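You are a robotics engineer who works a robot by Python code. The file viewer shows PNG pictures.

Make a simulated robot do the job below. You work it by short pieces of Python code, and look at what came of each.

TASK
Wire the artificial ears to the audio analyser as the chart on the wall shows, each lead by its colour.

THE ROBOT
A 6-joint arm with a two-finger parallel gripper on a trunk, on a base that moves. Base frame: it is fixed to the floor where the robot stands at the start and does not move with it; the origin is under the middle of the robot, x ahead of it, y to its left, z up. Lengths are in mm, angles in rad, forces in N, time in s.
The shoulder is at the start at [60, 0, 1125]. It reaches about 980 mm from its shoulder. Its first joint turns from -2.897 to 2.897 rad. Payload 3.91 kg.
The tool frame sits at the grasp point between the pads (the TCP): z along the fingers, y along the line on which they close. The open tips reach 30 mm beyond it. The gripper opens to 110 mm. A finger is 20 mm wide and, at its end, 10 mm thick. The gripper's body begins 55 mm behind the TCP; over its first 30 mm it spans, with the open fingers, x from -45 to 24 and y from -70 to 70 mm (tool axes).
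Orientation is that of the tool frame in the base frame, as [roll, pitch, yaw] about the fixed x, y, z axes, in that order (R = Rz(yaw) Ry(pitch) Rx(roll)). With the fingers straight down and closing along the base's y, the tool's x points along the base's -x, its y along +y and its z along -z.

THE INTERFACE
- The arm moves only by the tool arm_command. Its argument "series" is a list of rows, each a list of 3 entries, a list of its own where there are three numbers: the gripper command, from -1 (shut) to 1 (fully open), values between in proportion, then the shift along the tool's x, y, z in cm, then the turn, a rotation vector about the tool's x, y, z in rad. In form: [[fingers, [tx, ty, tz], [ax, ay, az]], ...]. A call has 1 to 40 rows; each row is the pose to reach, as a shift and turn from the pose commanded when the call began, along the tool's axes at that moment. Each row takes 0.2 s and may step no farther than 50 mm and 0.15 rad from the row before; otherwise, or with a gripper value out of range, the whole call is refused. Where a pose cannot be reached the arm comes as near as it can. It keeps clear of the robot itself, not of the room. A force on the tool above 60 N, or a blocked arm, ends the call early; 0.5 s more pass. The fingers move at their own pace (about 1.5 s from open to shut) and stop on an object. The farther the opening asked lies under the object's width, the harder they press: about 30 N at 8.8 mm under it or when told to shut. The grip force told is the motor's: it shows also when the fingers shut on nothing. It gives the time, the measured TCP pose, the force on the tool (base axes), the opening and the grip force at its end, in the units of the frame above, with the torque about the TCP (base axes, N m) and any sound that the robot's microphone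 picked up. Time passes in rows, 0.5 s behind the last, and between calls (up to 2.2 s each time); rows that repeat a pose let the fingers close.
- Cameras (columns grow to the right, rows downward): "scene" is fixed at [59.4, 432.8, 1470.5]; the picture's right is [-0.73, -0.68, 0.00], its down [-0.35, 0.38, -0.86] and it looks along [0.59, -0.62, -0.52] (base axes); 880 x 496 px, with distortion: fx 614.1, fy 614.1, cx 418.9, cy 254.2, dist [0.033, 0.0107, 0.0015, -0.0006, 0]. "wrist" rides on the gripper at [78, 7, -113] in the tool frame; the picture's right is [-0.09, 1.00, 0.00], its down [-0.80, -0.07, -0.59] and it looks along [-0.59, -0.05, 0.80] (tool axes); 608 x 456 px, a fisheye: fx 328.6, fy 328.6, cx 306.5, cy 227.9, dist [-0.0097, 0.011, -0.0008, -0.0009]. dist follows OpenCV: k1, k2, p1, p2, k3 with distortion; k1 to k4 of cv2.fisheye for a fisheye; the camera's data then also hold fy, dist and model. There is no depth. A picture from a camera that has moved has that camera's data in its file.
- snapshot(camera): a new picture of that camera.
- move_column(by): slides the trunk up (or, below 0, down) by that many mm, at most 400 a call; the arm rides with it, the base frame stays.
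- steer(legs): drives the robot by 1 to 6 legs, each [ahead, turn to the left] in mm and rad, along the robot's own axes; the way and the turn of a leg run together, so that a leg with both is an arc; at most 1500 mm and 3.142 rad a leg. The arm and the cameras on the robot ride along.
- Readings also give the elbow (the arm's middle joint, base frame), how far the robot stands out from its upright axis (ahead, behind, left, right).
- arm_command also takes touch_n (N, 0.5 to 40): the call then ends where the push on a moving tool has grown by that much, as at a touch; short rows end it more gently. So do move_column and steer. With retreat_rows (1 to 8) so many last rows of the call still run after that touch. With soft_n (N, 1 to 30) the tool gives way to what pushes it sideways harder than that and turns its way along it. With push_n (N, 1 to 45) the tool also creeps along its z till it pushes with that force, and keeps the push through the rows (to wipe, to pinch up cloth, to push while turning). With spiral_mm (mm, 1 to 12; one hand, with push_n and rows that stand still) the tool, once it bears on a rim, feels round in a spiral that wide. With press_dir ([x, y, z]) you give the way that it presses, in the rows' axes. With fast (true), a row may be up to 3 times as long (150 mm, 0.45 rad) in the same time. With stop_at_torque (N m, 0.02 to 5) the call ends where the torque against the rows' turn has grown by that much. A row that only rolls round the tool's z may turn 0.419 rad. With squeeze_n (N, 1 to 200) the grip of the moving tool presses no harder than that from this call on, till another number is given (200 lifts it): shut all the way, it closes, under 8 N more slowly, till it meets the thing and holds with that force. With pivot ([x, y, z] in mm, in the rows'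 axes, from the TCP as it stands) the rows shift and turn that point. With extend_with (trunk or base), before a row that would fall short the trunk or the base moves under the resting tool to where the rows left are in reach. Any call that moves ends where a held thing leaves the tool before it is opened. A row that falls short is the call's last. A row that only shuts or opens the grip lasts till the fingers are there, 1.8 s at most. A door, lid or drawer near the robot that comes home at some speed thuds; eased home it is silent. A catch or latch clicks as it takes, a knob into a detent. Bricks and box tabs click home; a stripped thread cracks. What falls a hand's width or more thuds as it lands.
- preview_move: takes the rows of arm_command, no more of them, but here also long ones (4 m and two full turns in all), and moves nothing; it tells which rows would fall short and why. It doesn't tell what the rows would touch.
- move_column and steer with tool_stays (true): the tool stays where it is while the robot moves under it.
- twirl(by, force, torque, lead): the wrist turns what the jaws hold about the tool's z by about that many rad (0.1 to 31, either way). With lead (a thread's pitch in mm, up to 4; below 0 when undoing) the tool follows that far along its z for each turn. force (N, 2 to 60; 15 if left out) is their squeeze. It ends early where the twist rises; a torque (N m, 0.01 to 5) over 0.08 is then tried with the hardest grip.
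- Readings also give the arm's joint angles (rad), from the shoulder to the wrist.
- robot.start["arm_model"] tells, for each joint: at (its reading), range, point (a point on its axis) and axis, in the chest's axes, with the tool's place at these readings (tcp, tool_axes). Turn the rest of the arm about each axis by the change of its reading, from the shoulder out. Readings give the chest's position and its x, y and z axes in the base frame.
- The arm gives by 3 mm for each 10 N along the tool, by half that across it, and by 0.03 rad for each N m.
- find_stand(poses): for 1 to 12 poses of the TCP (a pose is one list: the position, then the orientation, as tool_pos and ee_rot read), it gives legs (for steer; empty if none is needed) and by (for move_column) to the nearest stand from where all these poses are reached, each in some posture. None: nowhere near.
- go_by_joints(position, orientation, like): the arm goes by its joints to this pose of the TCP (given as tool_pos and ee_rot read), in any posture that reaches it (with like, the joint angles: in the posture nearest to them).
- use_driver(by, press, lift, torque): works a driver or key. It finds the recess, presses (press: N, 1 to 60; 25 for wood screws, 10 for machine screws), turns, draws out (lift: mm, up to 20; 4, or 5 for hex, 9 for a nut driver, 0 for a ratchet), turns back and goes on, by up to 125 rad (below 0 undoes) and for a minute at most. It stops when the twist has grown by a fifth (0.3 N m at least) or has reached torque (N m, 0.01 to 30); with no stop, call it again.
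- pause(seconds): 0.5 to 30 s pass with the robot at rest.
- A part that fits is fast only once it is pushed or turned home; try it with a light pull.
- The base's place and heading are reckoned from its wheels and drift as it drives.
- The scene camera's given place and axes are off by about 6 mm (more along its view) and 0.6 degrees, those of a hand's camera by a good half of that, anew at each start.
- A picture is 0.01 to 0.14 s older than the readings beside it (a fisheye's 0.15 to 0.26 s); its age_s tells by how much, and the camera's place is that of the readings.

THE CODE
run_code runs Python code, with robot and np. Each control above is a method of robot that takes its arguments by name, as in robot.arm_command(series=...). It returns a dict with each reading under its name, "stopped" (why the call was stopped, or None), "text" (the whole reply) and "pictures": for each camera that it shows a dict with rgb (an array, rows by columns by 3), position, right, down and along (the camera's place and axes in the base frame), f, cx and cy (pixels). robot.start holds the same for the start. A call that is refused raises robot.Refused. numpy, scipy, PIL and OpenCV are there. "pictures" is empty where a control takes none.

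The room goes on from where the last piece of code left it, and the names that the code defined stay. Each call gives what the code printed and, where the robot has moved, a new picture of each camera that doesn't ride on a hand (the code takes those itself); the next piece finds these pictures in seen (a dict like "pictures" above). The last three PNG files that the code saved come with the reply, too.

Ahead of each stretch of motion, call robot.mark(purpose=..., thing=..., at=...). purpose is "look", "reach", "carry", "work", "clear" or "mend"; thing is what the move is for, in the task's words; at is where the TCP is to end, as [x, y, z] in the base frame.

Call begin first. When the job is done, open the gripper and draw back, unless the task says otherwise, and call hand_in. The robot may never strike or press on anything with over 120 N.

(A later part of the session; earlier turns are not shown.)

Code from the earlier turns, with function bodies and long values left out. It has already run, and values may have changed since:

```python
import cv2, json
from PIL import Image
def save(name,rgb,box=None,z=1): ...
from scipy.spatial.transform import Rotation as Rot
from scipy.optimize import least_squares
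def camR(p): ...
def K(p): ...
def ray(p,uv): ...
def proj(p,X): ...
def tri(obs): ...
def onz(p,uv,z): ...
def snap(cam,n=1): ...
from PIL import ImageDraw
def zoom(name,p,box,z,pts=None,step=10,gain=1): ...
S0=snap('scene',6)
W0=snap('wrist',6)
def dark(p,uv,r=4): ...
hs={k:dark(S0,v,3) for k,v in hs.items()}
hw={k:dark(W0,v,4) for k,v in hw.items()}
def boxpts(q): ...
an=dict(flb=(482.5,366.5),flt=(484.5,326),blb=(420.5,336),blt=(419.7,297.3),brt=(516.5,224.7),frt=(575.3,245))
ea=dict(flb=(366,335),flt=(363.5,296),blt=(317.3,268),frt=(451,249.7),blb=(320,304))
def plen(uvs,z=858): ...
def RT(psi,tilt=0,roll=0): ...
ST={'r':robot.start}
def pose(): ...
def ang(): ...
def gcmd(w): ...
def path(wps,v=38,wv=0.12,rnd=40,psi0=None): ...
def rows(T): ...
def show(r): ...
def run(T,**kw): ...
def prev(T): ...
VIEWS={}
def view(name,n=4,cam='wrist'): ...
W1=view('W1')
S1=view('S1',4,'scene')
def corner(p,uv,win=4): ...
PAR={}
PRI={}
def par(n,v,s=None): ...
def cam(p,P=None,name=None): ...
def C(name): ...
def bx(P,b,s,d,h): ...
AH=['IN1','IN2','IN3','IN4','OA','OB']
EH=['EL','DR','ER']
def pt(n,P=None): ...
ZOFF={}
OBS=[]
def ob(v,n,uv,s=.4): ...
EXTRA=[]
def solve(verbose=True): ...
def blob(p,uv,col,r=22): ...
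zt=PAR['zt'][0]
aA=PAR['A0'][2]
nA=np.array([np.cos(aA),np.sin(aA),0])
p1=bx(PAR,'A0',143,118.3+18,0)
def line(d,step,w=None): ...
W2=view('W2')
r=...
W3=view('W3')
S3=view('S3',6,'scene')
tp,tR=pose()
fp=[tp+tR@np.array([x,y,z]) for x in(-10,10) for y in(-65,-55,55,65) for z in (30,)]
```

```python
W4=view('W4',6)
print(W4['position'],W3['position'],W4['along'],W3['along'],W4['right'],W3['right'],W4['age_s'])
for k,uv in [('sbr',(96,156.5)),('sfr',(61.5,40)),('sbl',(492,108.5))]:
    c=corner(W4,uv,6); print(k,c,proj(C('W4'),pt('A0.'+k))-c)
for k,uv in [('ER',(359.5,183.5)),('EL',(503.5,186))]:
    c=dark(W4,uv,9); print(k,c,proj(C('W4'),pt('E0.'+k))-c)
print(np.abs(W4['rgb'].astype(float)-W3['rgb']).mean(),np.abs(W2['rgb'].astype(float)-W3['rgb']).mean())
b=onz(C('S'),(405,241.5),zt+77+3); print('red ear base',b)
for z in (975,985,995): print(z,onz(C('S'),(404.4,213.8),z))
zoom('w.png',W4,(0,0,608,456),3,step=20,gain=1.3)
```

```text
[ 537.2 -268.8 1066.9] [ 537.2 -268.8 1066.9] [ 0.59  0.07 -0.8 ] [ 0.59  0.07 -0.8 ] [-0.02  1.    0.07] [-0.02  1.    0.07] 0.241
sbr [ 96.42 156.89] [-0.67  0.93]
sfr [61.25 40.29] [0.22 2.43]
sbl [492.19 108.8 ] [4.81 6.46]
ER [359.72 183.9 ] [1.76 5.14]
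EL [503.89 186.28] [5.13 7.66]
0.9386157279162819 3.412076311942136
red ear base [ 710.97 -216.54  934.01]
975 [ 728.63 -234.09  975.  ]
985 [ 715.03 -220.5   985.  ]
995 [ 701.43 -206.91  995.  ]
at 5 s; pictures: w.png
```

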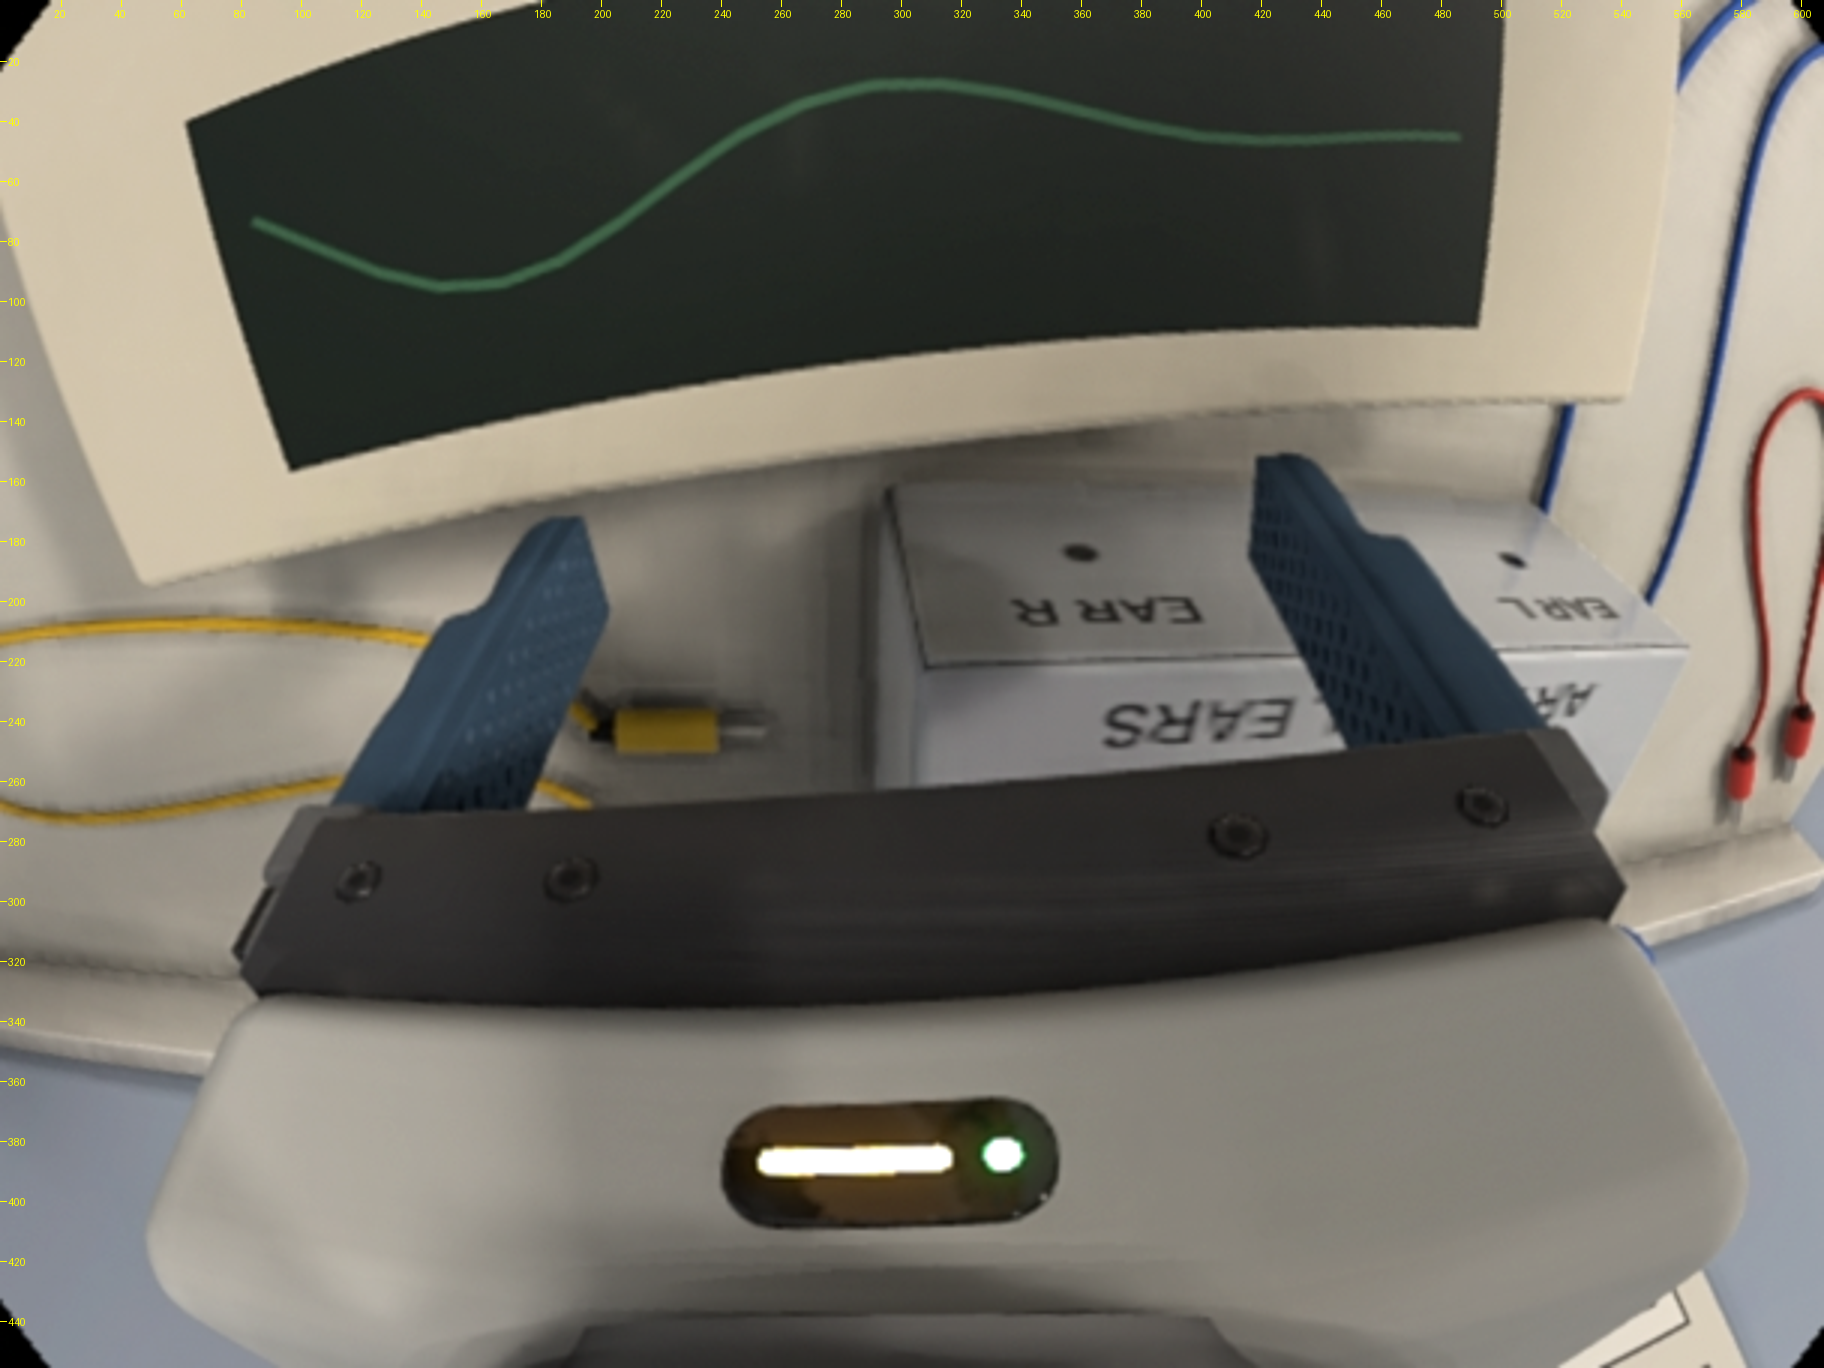

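```python
for k,uv in [('sbr',(96,156.5)),('sfr',(61.5,40)),('sbl',(492,108.5))]: ob('W4','A0.'+k,corner(W4,uv,6),.4)
for k,uv in [('ER',(359.5,183.5)),('EL',(503.5,186))]: ob('W4','E0.'+k,dark(W4,uv,9),.3)
ob('W4','E0.frt',(307.5,222),1);ob('W4','E0.flt',(563,215.5),1);ob('W4','E0.frb',(295.5,161.5),1.2);ob('W4','A0.brt',(47.5,195.5),1.5);ob('W4','A0.blt',(543,133.5),1.5)
ob('W4','r1',blob(W4,(599,244),'r'),.7);ob('W4','r2',blob(W4,(580,258),'r'),.7)
par('y1',(706,-319));ZOFF['y1']=6;par('y2',(746,-321));ZOFF['y2']=6
ob('W1','y1',blob(W1,(260,205),'y'),.5);ob('W1','y2',blob(W1,(260,236),'y'),.5);ob('W4','y1',blob(W4,(222,243),'y',30),.5)
FING=[((10,55,30),(418.3,151.3)),((-10,55,30),(415.7,184.3)),((10,-55,30),(193.5,171.5)),((-10,-55,30),(202.8,202.5))]
par('fg',[0,0,0],[.7,.7,1.5])
def fing(P):
    c=cam(W4,P); return np.concatenate([proj(c,W4['tp']+W4['tR']@(np.array(X)+[np.sign(X[0])*P['fg'][0],np.sign(X[1])*P['fg'][1],P['fg'][2]]))-uv for X,uv in FING])/.8
EXTRA[:]=[fing]
for v in('W0','W1','W4'): par('v_'+v,np.zeros(6),[1.5]*3+[.006]*3)
solve()
for v in('W0','W1','W4'): print(v,PAR['v_'+v][:3],PAR['v_'+v][3:]*1000)
print(fing(PAR))
def truepose(v):
    p=VIEWS[v]; d=PAR['v_'+v]; c0=cam(p,PAR); Rr=Rot.from_rotvec(d[3:]).as_matrix()
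    return c0['position']+d[:3]+Rr@(p['tp']-c0['position']),Rr@p['tR']
tp,tR=truepose('W4'); print(tp,W4['tp'])
x,y,a=PAR['A0']; 
for X in [(10,55,30),(10,65,30),(10,-55,30),(10,-65,30)]:
    q=tp+tR@np.array(X); print(X,q,'clear of analyser back',(q[:2]-[x,y])@[np.cos(a),np.sin(a)]-PAR['Adim'][1],'top',PAR['zt']+PAR['Adim'][2])
```

```text
cost 36.27421474477725 n 64
sr [0.0074, -0.0045, 0.0037] +- [0.0029, 0.0037, 0.0039]
sp [2.4, 5.5, -3.2] +- [4.0, 4.48, 4.52]
wr [-0.0112, -0.0055, 0.0035] +- [0.0041, 0.004, 0.0031]
wp [-4.9, -1.0, 0.4] +- [1.12, 0.8, 1.95]
zt [851.6] +- [3.07]
A0 [469.6979, -125.4385, 0.0937] +- [1.67, 1.9, 0.0]
Adim [286.7, 118.7, 76.8] +- [1.99, 1.03, 1.11]
Ah [28.4, 74.4, 120.6, 166.7, 215.9, 261.7] +- [1.28, 1.21, 1.32, 1.47, 1.65, 1.83]
hh [36.7] +- [0.79]
Ahh [36.7] +- [1.03]
scr [44.4, 244.3, 45.0, 104.6] +- [0.8, 1.67, 0.73, 0.89]
E0 [649.773, -57.8298, -0.0307] +- [2.07, 2.16, 0.0]
Edim [197.1, 120.2, 76.5] +- [1.45, 2.13, 1.04]
Eh [37.6, 98.3, 158.4] +- [0.87, 1.2, 1.23]
b1 [453.9, -3.1] +- [1.85, 2.27]
b2 [457.4, 37.3] +- [1.92, 2.39]
r1 [763.3, 184.3] +- [3.16, 3.16]
r2 [785.2, 149.6] +- [3.18, 3.04]
y1 [711.6, -316.8] +- [2.41, 1.9]
y2 [751.5, -318.7] +- [2.77, 2.05]
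fg [-0.6, 0.8, -0.5] +- [0.25, 0.69, 1.41]
W0 [-0.21 -0.11 -0.3 ] [0.35 2.52 3.38]
W1 [-0.71  2.5  -0.8 ] [-3.96 -3.33  0.81]
W4 [ 0.77 -3.05  1.42] [29.98 -3.04 -2.07]
[-0.02  0.34 -0.26  0.56  0.19 -0.57  0.03 -0.19]
[ 617.84 -258.52  955.31] [ 616.7 -258.7  953.3]
(10, 55, 30) [ 602.21 -202.03  931.04] clear of analyser back 6.0376777334837755 top [928.4]
(10, 65, 30) [ 601.18 -192.13  932.07] clear of analyser back 5.942323206311414 top [928.4]
(10, -55, 30) [ 613.49 -310.86  919.72] clear of analyser back 7.086577532379508 top [928.4]
(10, -65, 30) [ 614.51 -320.75  918.69] clear of analyser back 7.1819320595518406 top [928.4]
at 5 s; pictures: none, as the robot has not moved
```

```python
for v in('W0','W1','W2','W3','W4'):
    p=VIEWS[v]; print(v,p['tR'].T@(p['position']-p['tp']),(p['tR'].T@camR(p)).ravel()*1000)
for v in('W0','W1'): par('v_'+v,np.zeros(6),[.7]*3+[.002]*3)
par('v_W4',np.zeros(6),[10]*3+[.1]*3)
solve()
for v in('W0','W1','W4'): print(v,PAR['v_'+v][:3],PAR['v_'+v][3:]*1000,ST['sd']['v_'+v][3:]*1000)
tp,tR=truepose('W4'); print(tp,W4['tp'])
x,y,a=PAR['A0']; 
for X in [(10,55,30),(10,65,30),(10,-55,30),(10,-65,30)]:
    q=tp+tR@np.array(X); print(X,q,'clear of analyser back',(q[:2]-[x,y])@[np.cos(a),np.sin(a)]-PAR['Adim'][1],'top',PAR['zt']+PAR['Adim'][2])
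S4=view('S4',6,'scene')
fp=[tp+tR@np.array([x,y,z]) for x in(-10,10) for y in(-65,-55,55,65) for z in (30,)]
zoom('b.png',S4,(410,200,520,290),12,pts=proj(C('S4'),fp),gain=1.5)
print(robot.snapshot(camera='scene')['text'])
```

```text
W0 [  78.72    6.49 -114.73] [ -87.52 -800.81 -592.49  996.16  -70.25  -52.2     0.18 -594.78  803.89]
W1 [  80.26    6.37 -114.02] [ -87.87 -801.42 -591.62  996.13  -70.09  -53.02    1.02 -593.99  804.47]
W2 [  79.78    6.63 -113.66] [ -87.57 -800.4  -593.04  996.16  -69.15  -53.77    2.03 -595.47  803.38]
W3 [  79.78    6.63 -113.66] [ -87.57 -800.4  -593.04  996.16  -69.15  -53.77    2.03 -595.47  803.38]
W4 [  79.78    6.63 -113.66] [ -87.57 -800.4  -593.04  996.16  -69.15  -53.77    2.03 -595.47  803.38]
cost 25.10127515825826 n 64
sr [0.0071, -0.0041, 0.0026] +- [0.0027, 0.0036, 0.0033]
sp [5.0, 2.3, -3.5] +- [3.68, 3.65, 4.36]
wr [-0.0072, -0.006, 0.004] +- [0.0028, 0.0034, 0.0028]
wp [-4.9, -0.4, 0.7] +- [1.08, 0.58, 1.94]
zt [852.8] +- [2.83]
A0 [470.256, -127.7377, 0.0926] +- [1.43, 1.28, 0.0]
Adim [285.9, 118.6, 76.8] +- [1.79, 0.93, 1.07]
Ah [28.0, 73.9, 119.9, 166.0, 215.0, 260.7] +- [1.22, 1.12, 1.2, 1.29, 1.42, 1.55]
hh [36.7] +- [0.77]
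Ahh [37.1] +- [0.98]
scr [44.3, 243.6, 45.1, 104.5] +- [0.78, 1.51, 0.67, 0.79]
E0 [650.0538, -60.5086, -0.0322] +- [1.69, 1.56, 0.0]
Edim [196.6, 120.0, 76.5] +- [1.33, 2.1, 1.02]
Eh [37.5, 98.0, 158.0] +- [0.86, 1.16, 1.14]
b1 [454.9, -5.9] +- [1.61, 1.6]
b2 [458.4, 34.4] +- [1.67, 1.7]
r1 [763.5, 180.9] +- [2.54, 2.55]
r2 [785.3, 146.2] +- [2.56, 2.43]
y1 [711.3, -318.8] +- [2.04, 1.11]
y2 [751.1, -320.7] +- [2.35, 1.28]
fg [-0.6, 0.8, -0.4] +- [0.26, 0.69, 1.4]
W0 [-0.14  0.05 -0.04] [0.68 0.55 0.41] [1.76 1.83 1.68]
W1 [ 0.06 -0.05  0.08] [-0.27 -1.14  0.1 ] [1.7  1.94 1.77]
W4 [ 1.59 -6.13  2.39] [35.79  0.08 -2.38] [2.7  3.75 2.12]
[ 618.3  -260.97  956.11] [ 616.7 -258.7  953.3]
(10, 55, 30) [ 602.61 -204.34  932.22] clear of analyser back 6.148576347748033 top [929.54]
(10, 65, 30) [ 601.59 -194.45  933.31] clear of analyser back 6.047469776869889 top [929.54]
(10, -55, 30) [ 613.83 -313.1   920.23] clear of analyser back 7.260748627406798 top [929.54]
(10, -65, 30) [ 614.85 -322.99  919.14] clear of analyser back 7.3618551982848 top [929.54]
taken
at 5 s; pictures: b.png
```

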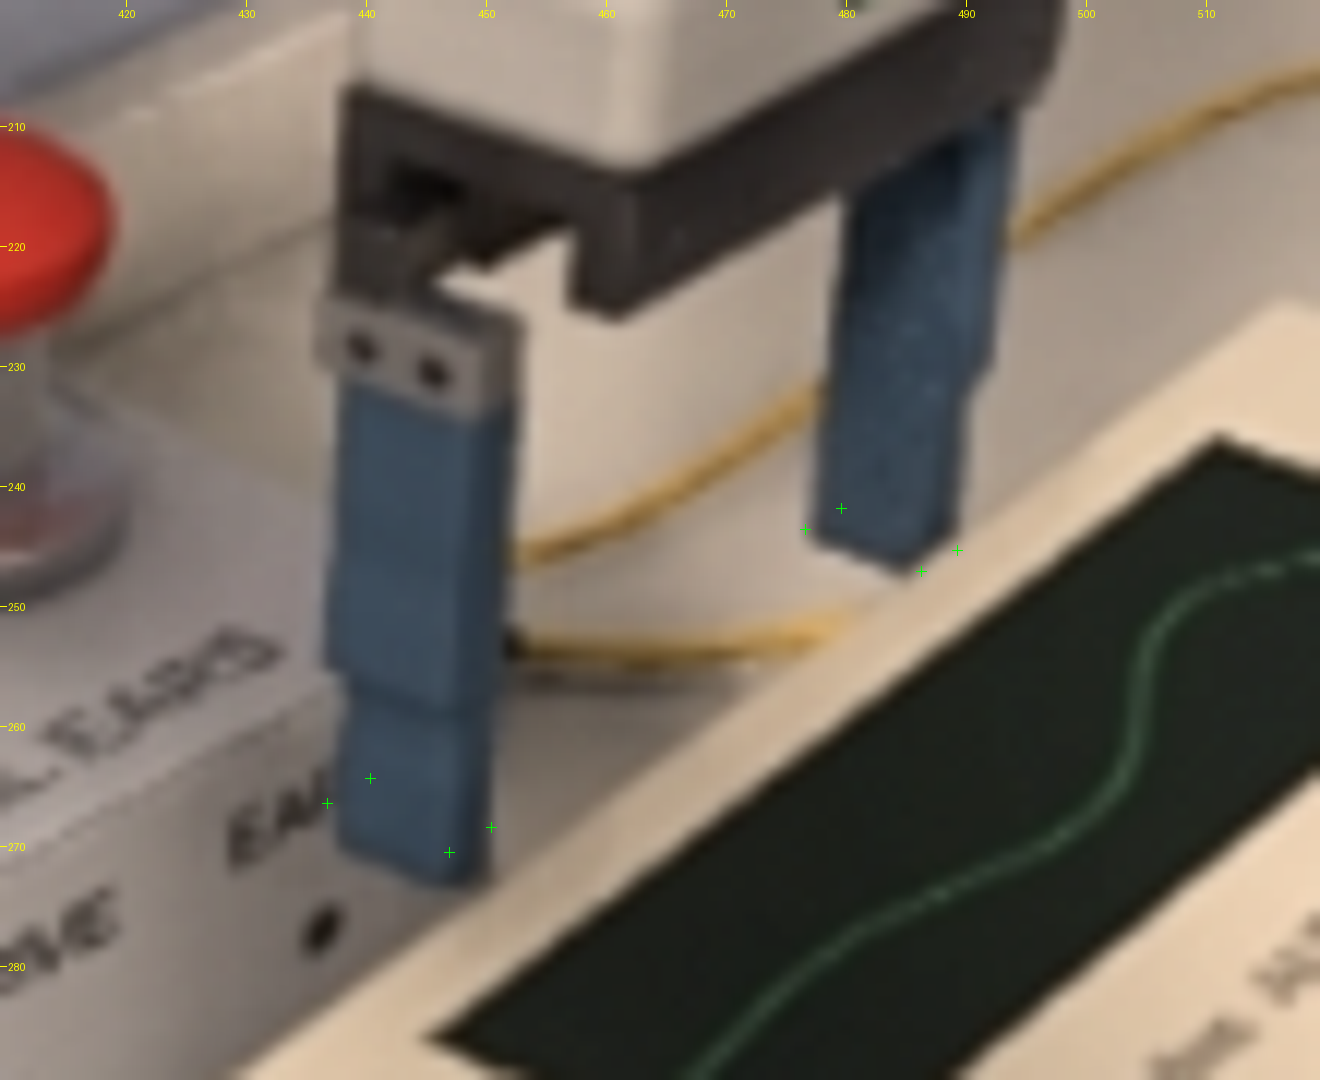

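```python
def path(wps,v=38,wv=0.12,rnd=40,settle=True):
    p0,_=pose(); a0=ang()
    a0[0]+=2*np.pi*np.round((ST.get('psi',0)-a0[0])/(2*np.pi))
    Q=[np.r_[p0,a0,ST['w']]]
    for p,a,w in wps:
        a=list(np.atleast_1d(a))+[0,0]; Q.append(np.r_[p,a[:3],w])
    Q=np.array(Q,float)
    dist=lambda d:max(np.linalg.norm(d[:3]),np.linalg.norm(d[3:6])*v/wv,1e-3)
    P=[Q[0]]
    for i in range(1,len(Q)-1):
        la,lb=dist(Q[i]-Q[i-1]),dist(Q[i+1]-Q[i]); r_=rnd[i-1] if hasattr(rnd,'__len__') else rnd
        A=Q[i]+(Q[i-1]-Q[i])*min(r_/la,.5); B=Q[i]+(Q[i+1]-Q[i])*min(r_/lb,.5)
        for t in np.linspace(0,1,12): P.append((1-t)**2*A+2*t*(1-t)*Q[i]+t*t*B)
    P.append(Q[-1]); P=np.array(P)
    s=np.r_[0,np.cumsum([dist(d) for d in np.diff(P,axis=0)])]; L=s[-1]
    head=[.35,.8]; tail=[.65,.3,.08,.004] if settle else [.8,.4]
    m=max(0,int(np.ceil(L/v-sum(head)-sum(tail))))
    sp=np.array(head+[1]*m+tail); u=np.cumsum(sp)/sp.sum()*L
    return np.array([[np.interp(x,s,P[:,j]) for j in range(7)] for x in u])
aA=0.093; nA=np.array([np.cos(aA),np.sin(aA),0])
p1=np.array([626.,-259,907])
robot.mark(purpose='mend',thing='audio analyser (its back, to make room for the EAR R plug)',at=p1.tolist())
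T=path([((622,-259,965),aA,110),((626,-259,962),aA,110),(p1,aA,110)],v=4.5,wv=.04,rnd=4)
print(len(T))
r=run(T,touch_n=6)
W5=view('W5')
zoom('w.png',W5,(0,0,608,330),3,step=20,gain=1.3)
```

```text
20
stopped: None | t 9.7 pos [627.8, -261.1, 908.2] ang [0.089, 0.001, -0.015] F [-0.1, -0.1, -0.1] T [0.02, 0.01, 0.0] w 109.9 0.1 q [0.428, 0.89, 0.0, 1.466, -0.016, 0.778, -0.506]
  > joints allow a turn about the tool's z of: [3.491, -2.443]
  > stops so far: 1, the hardest at 66 N
at 10 s; pictures: scene, w.png
```

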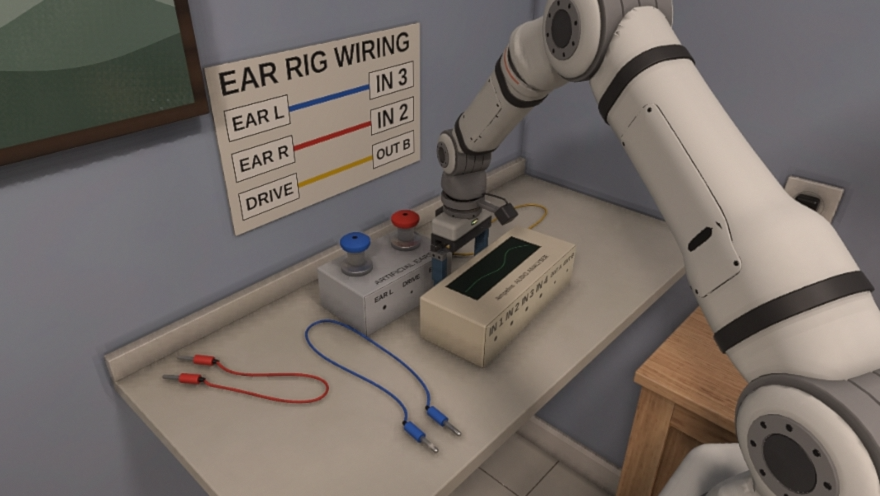

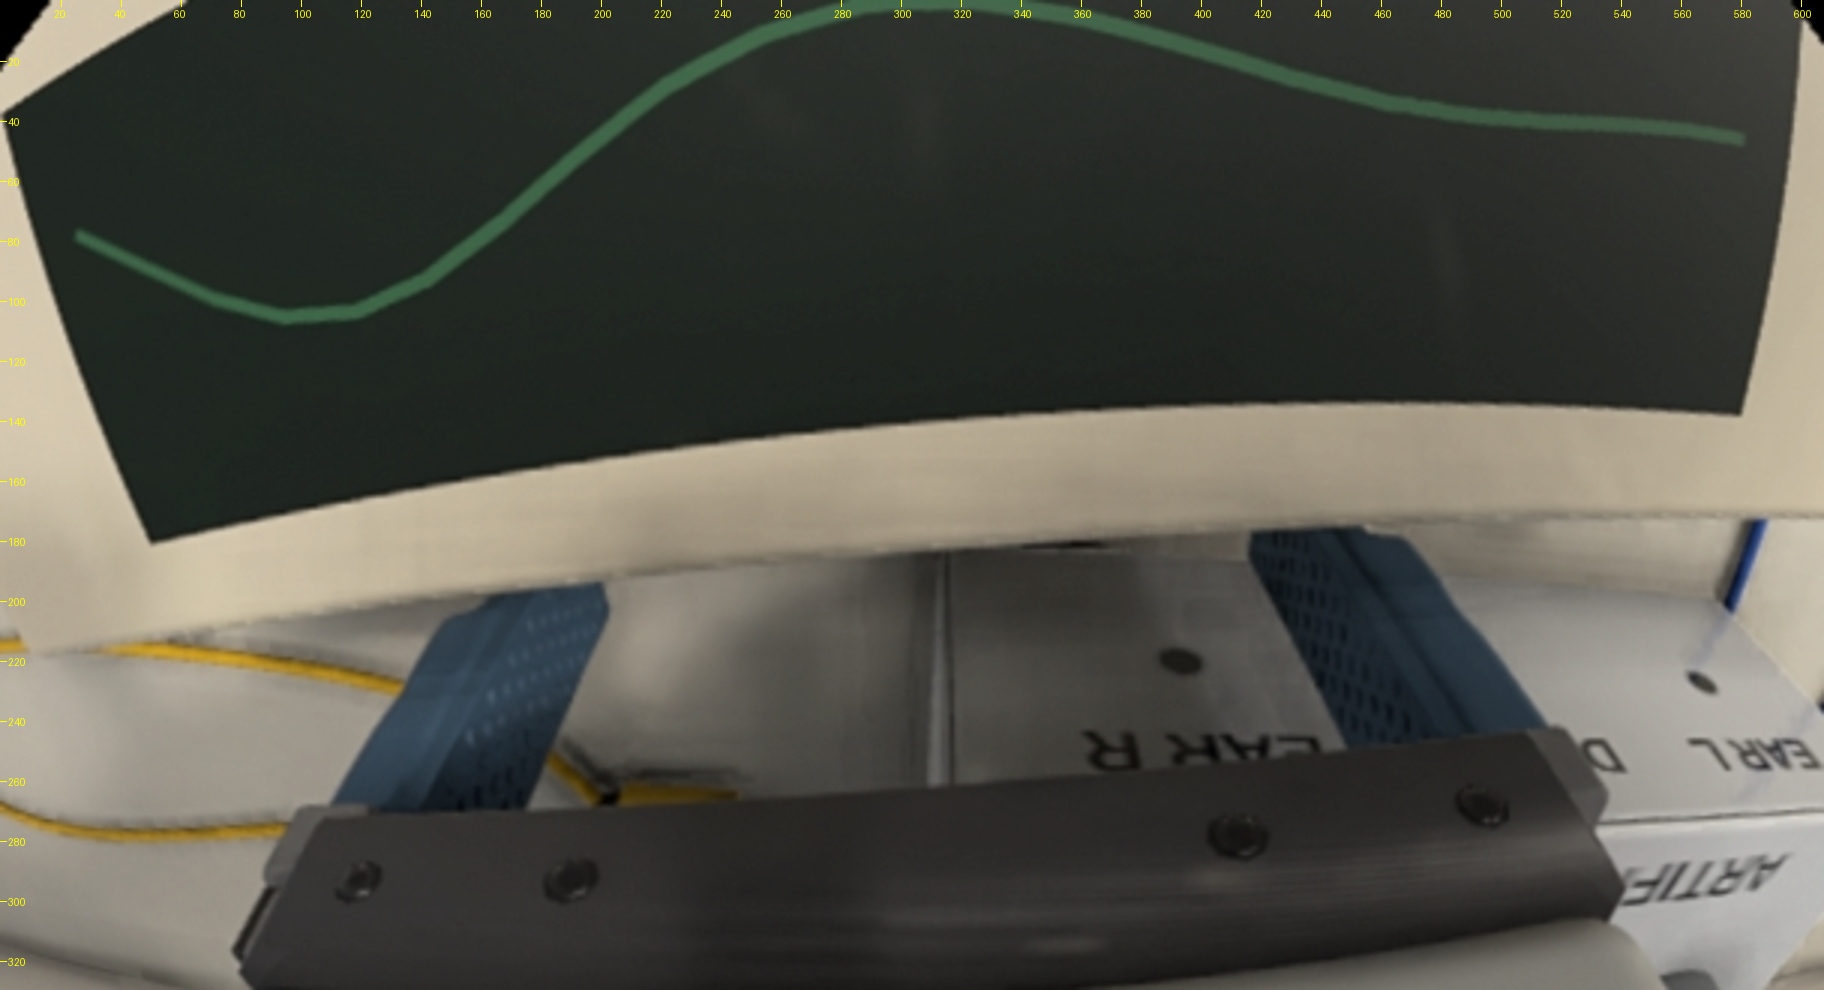

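```python
zoom('a.png',W5,(290,150,430,240),10,gain=2)
for k,uv in [('sbr',(50,181)),('sbl',(580,138))]: ob('W5','A0.'+k,corner(W5,uv,6),.5)
for k,uv,rr in [('ER',(393,220),12),('EL',(567,227),9)]: ob('W5','E0.'+k,dark(W5,uv,rr),.3)
par('v_W1',np.zeros(6),[1.5]*3+[.002]*3); par('v_W5',np.zeros(6),[.4]*3+[.001]*3); par('v_W0',np.zeros(6),[.4]*3+[.001]*3)
solve()
for v in('W0','W1','W4','W5'): print(v,PAR['v_'+v][:3],PAR['v_'+v][3:]*1000)
p=W5;print(p['tR'].T@(p['position']-p['tp']),(p['tR'].T@camR(p)).ravel()*1000)
x,y,a=PAR['A0']; tp,tR=pose()
for X in [(10,55,30),(10,-55,30)]:
    q=tp+tR@np.array(X); print(X,q,'clear',(q[:2]-[x,y])@[np.cos(a),np.sin(a)]-PAR['Adim'][1])
```

```text
cost 26.514744627704424 n 68
sr [0.0077, -0.0033, 0.0037] +- [0.0026, 0.0034, 0.003]
sp [5.5, 0.2, -2.1] +- [3.44, 3.06, 4.17]
wr [-0.0067, -0.0082, 0.0031] +- [0.0023, 0.0024, 0.0025]
wp [-4.5, -0.3, 0.9] +- [1.03, 0.5, 1.92]
zt [854.3] +- [2.42]
A0 [470.2766, -128.0802, 0.0931] +- [1.27, 1.05, 0.0]
Adim [284.9, 118.2, 77.0] +- [1.56, 0.86, 1.02]
Ah [28.2, 73.9, 119.8, 165.7, 214.7, 260.3] +- [1.2, 1.08, 1.13, 1.18, 1.26, 1.34]
hh [36.9] +- [0.76]
Ahh [37.1] +- [0.94]
scr [44.1, 242.7, 44.9, 104.1] +- [0.76, 1.32, 0.64, 0.74]
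E0 [649.5028, -60.7685, -0.0314] +- [1.32, 1.27, 0.0]
Edim [196.1, 119.8, 76.5] +- [1.22, 2.07, 0.99]
Eh [37.4, 97.7, 157.6] +- [0.85, 1.12, 1.06]
b1 [454.9, -6.8] +- [1.44, 1.24]
b2 [458.4, 33.4] +- [1.5, 1.32]
r1 [762.7, 180.3] +- [2.06, 2.1]
r2 [784.5, 145.8] +- [2.06, 1.99]
y1 [711.0, -318.4] +- [1.61, 0.75]
y2 [750.9, -320.3] +- [1.85, 0.93]
fg [-0.6, 0.8, -0.4] +- [0.26, 0.69, 1.39]
W0 [-0.01  0.08  0.05] [ 0.46 -0.04  0.14]
W1 [-0.06  0.29  1.17] [-0.36 -0.41 -0.11]
W4 [ 1.72 -5.82  3.83] [35.77  2.23 -2.56]
W5 [-0.01 -0.09 -0.12] [-0.3  -0.07  0.1 ]
[  80.17    6.58 -113.69] [ -87.79 -800.8  -592.46  996.14  -70.79  -51.91   -0.37 -594.73  803.93]
(10, 55, 30) [ 613.04 -207.64  877.39] clear 16.59122853595565
(10, -55, 30) [ 622.77 -317.2   879.  ] clear 16.09001546097778
at 10 s; pictures: a.png
```

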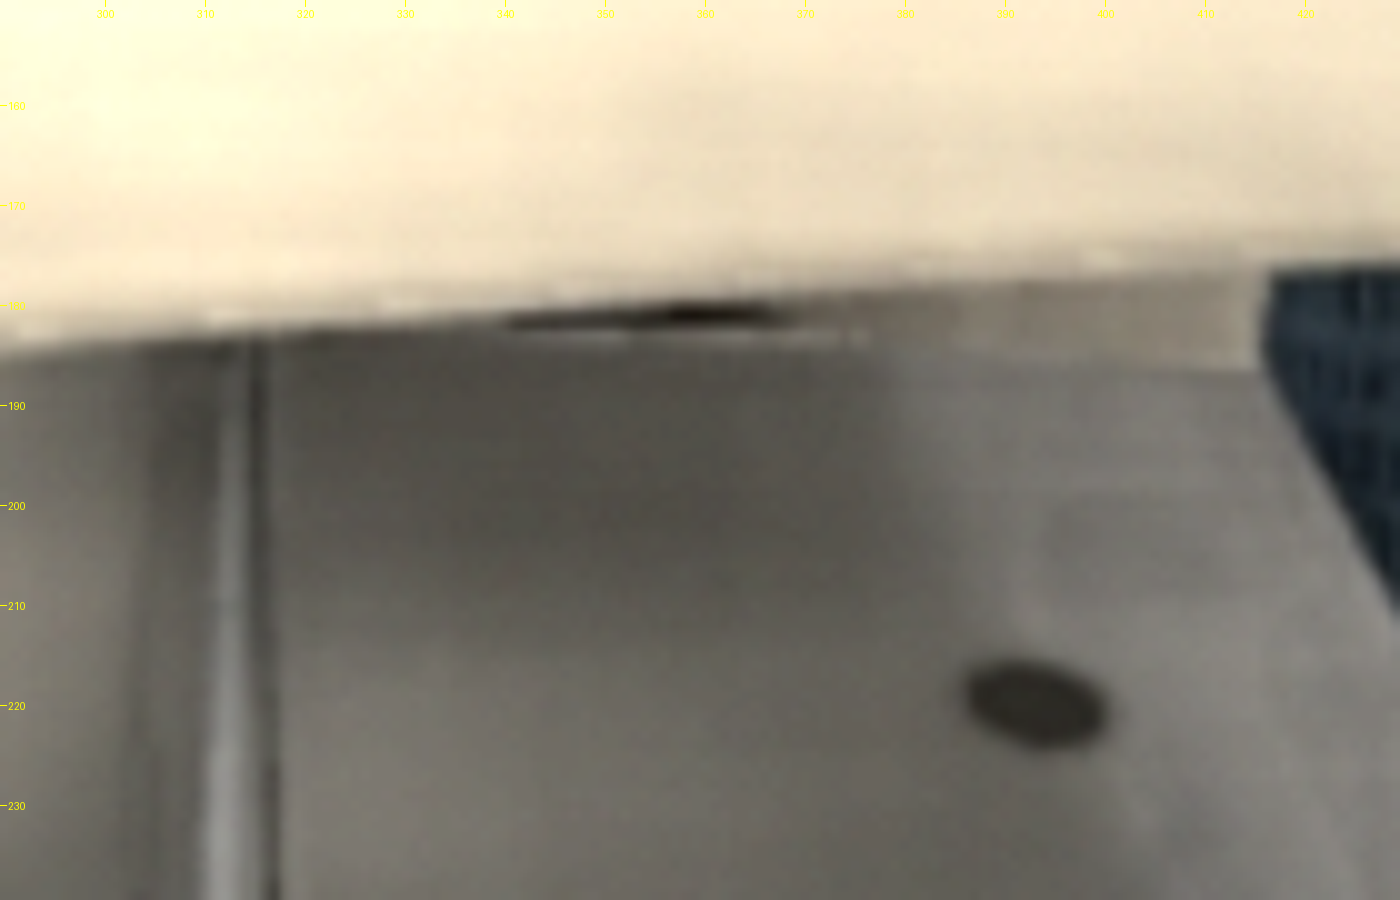

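```python
p0,_=pose(); p2=p0-46*nA
robot.mark(purpose='work',thing='audio analyser, eased forward to make room for the plugs',at=p2.round(1).tolist())
T=path([(p0-8*nA,aA,110),(p2,aA,110)],v=2.2,wv=.01,rnd=1); print(len(T))
r=run(T,touch_n=30)
W6=view('W6'); S6=view('S6',4,'scene')
zoom('w.png',W6,(0,0,608,330),3,step=20,gain=1.3)
for k in ['IN1','IN2','IN3','OB','EL','DR']: print(k,dark(S6,hs[k],3)-hs[k])
```

```text
25
stopped: None | t 14.9 pos [589.8, -264.8, 908.9] ang [0.092, 0.001, -0.006] F [17.8, 1.8, 0.5] T [0.16, 0.25, -0.13] w 109.8 0.1 q [0.463, 0.82, 0.0, 1.606, -0.005, 0.709, -0.552]
  > joints allow a turn about the tool's z of: [3.491, -2.443]
  > stops so far: 1, the hardest at 66 N
IN1 [ 1.81 -1.36]
IN2 [-0.04  1.25]
IN3 [0.12 0.98]
OB [0.73 0.87]
EL [0. 0.]
DR [ 0.01 -0.02]
at 15 s; pictures: scene, w.png
```

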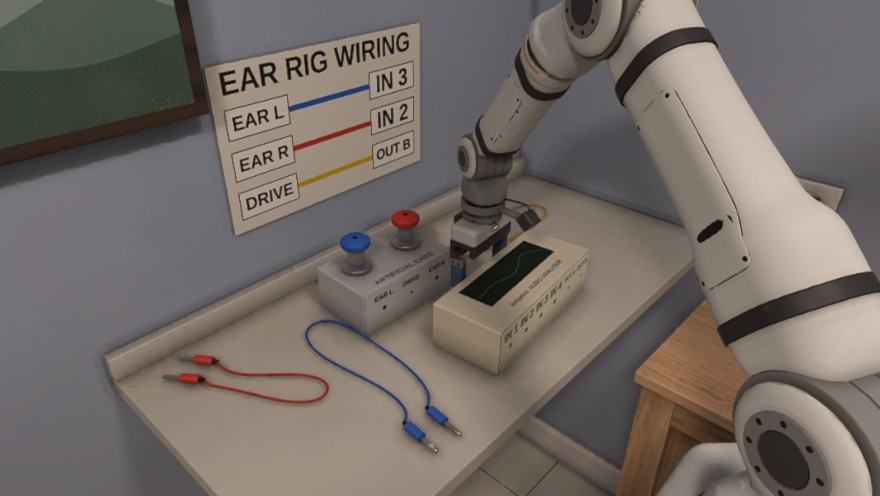

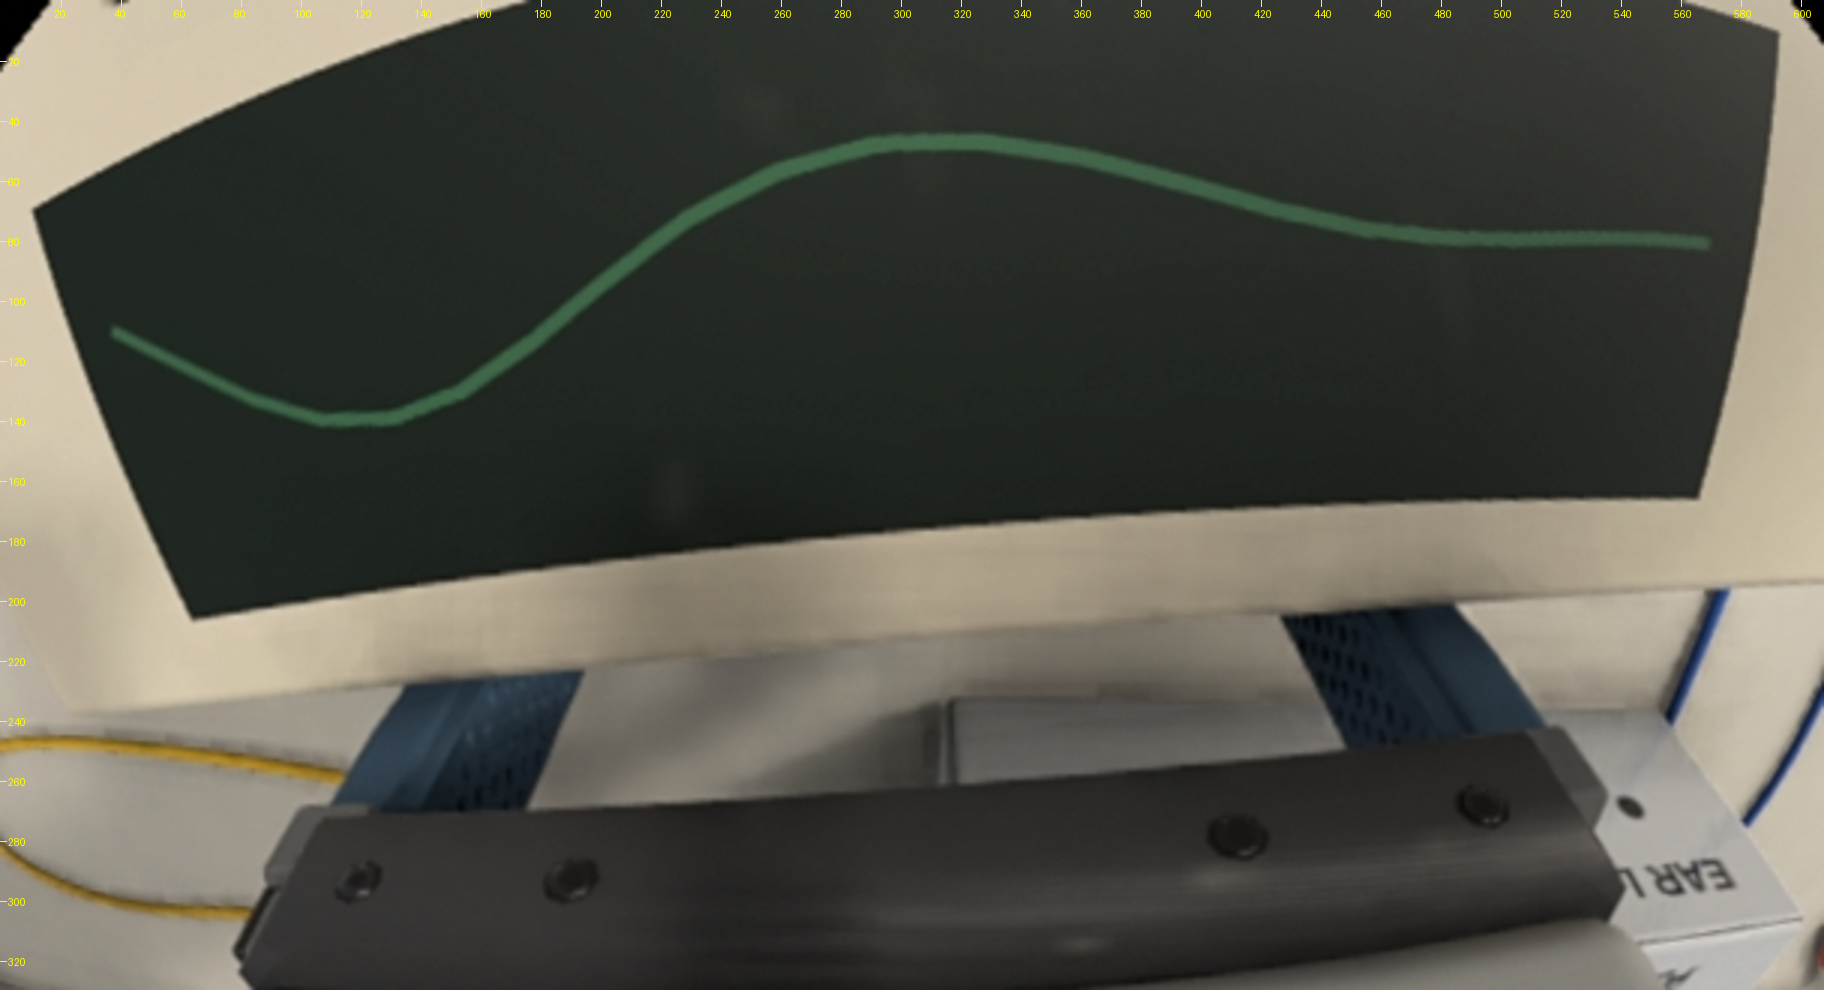

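```python
par('A1',PAR['A0']+[-26,-2,0],[30,30,.2])
for k,uv in [('sbr',(63.5,206)),('sbl',(566,166)),('sfr',(10.5,69.5)),('sfl',(592.5,11))]: ob('W6','A1.'+k,corner(W6,uv,5),.6)
ob('W6','E0.EL',dark(W6,(543,268.5),7),.4)
par('v_W6',np.zeros(6),[1.]*3+[.003]*3)
r_=least_squares(lambda q:np.concatenate([proj(C('W6'),pt(n,{**PAR,'A1':q}))-uv for v,n,uv,s in OBS if v=='W6']),PAR['A1']); PAR['A1']=r_.x
for k in AH:
    uv=dark(S6,dark(S6,proj(C('S'),pt('A1.'+k)),3),3); print(k,uv,proj(C('S'),pt('A1.'+k))-uv); ob('S','A1.'+k,uv,.3)
for k in ('sbr','sbl','sfl','sfr'):
    uv=corner(S6,proj(C('S'),pt('A1.'+k)),3); print(k,uv,proj(C('S'),pt('A1.'+k))-uv); ob('S','A1.'+k,uv,.4)
solve()
def gap(k,A='A1'):
    x,y,a=PAR[A]; return (pt('E0.'+k)[:2]-[x,y])@[np.cos(a),np.sin(a)]-PAR['Adim'][1]
print([gap(k) for k in EH], PAR['v_W6'])
```

```text
IN1 [510.14 344.97] [0.19 0.07]
IN2 [525.87 329.23] [0.1  0.09]
IN3 [540.57 314.63] [ 0.09 -0.07]
IN4 [554.31 300.87] [ 0.12 -0.12]
OA [568.17 286.98] [ 0.04 -0.03]
OB [580.43 275.  ] [-0.16 -0.12]
sbr [523.38 240.26] [-0.32 -0.17]
sbl [458.18 292.46] [-0.15 -0.21]
sfl [491.21 306.21] [-0.03 -0.01]
sfr [553.54 251.13] [ 0.42 -0.45]
cost 29.338477768987936 n 83
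sr [0.0075, -0.0018, 0.0041] +- [0.0023, 0.003, 0.0029]
sp [6.0, 0.1, -1.4] +- [3.23, 2.76, 3.93]
wr [-0.0056, -0.0089, 0.0035] +- [0.002, 0.0021, 0.0025]
wp [-4.5, -0.1, 1.0] +- [1.01, 0.45, 1.92]
zt [853.9] +- [2.35]
A0 [470.3817, -128.3416, 0.0934] +- [1.24, 1.0, 0.0]
Adim [284.6, 118.0, 77.3] +- [1.47, 0.8, 0.94]
Ah [28.2, 74.0, 119.9, 165.8, 214.8, 260.4] +- [1.08, 1.04, 1.09, 1.15, 1.23, 1.3]
hh [37.0] +- [0.72]
Ahh [37.4] +- [0.88]
scr [44.0, 242.3, 44.8, 104.0] +- [0.75, 1.21, 0.56, 0.65]
E0 [649.4471, -60.8715, -0.0309] +- [1.29, 1.21, 0.0]
Edim [196.0, 119.9, 76.7] +- [1.17, 2.06, 0.94]
Eh [37.4, 97.7, 157.5] +- [0.85, 1.12, 1.02]
b1 [455.1, -7.2] +- [1.43, 1.15]
b2 [458.6, 33.0] +- [1.48, 1.22]
r1 [762.7, 180.3] +- [2.02, 1.97]
r2 [784.5, 145.7] +- [2.02, 1.88]
y1 [711.2, -318.4] +- [1.55, 0.72]
y2 [751.2, -320.4] +- [1.78, 0.9]
fg [-0.6, 0.8, -0.3] +- [0.26, 0.68, 1.39]
A1 [444.7112, -130.4599, 0.0962] +- [1.25, 1.06, 0.0]
[np.float64(87.70369582994124), np.float64(80.05715578936403), np.float64(72.48807021947849)] [-0.09  0.1   0.65 -0.   -0.   -0.  ]
at 15 s; pictures: none, as the robot has not moved
```

```python
zt=PAR['zt'][0]; cS=C('S')
zoom('a.png',S0,(90,330,170,410),11,gain=1.4)
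print(onz(cS,(118.5,382),zt),onz(cS,(170,355),zt),onz(cS,(300,290.5),zt),onz(cS,(526,173),zt))
def wire(name,p,box,z,boxes,tp,tR):
    zoom(name,p,box,z,gain=1.6); im=Image.open(name); d=ImageDraw.Draw(im)
    for (x0,x1,y0,y1,z0,z1),col in boxes:
        V=np.array([[x,y,zz] for x in(x0,x1) for y in(y0,y1) for zz in(z0,z1)]); U=(proj(cS,tp+V@tR.T)-box[:2]+.5)*z
        for i in range(8):
            for b in(1,2,4):
                if i&b==0: d.line([*U[i],*U[i|b]],fill=col)
    im.save(name)
B=[((-24,24,-60,60,-105,-55),(0,255,0)),((-45,-24,-40,40,-105,-55),(255,0,0))]
wire('b.png',S1,(425,100,555,245),7,B,S1['tp'],S1['tR'])
wire('c.png',S0,(660,80,870,245),6,B,W0['tp'],W0['tR'])
```

```text
[834.97 249.   853.95] [835.85 171.26 853.95] [829.36 -66.28 853.95] [ 829.52 -751.13  853.95]
at 15 s; pictures: a.png, b.png, c.png
```

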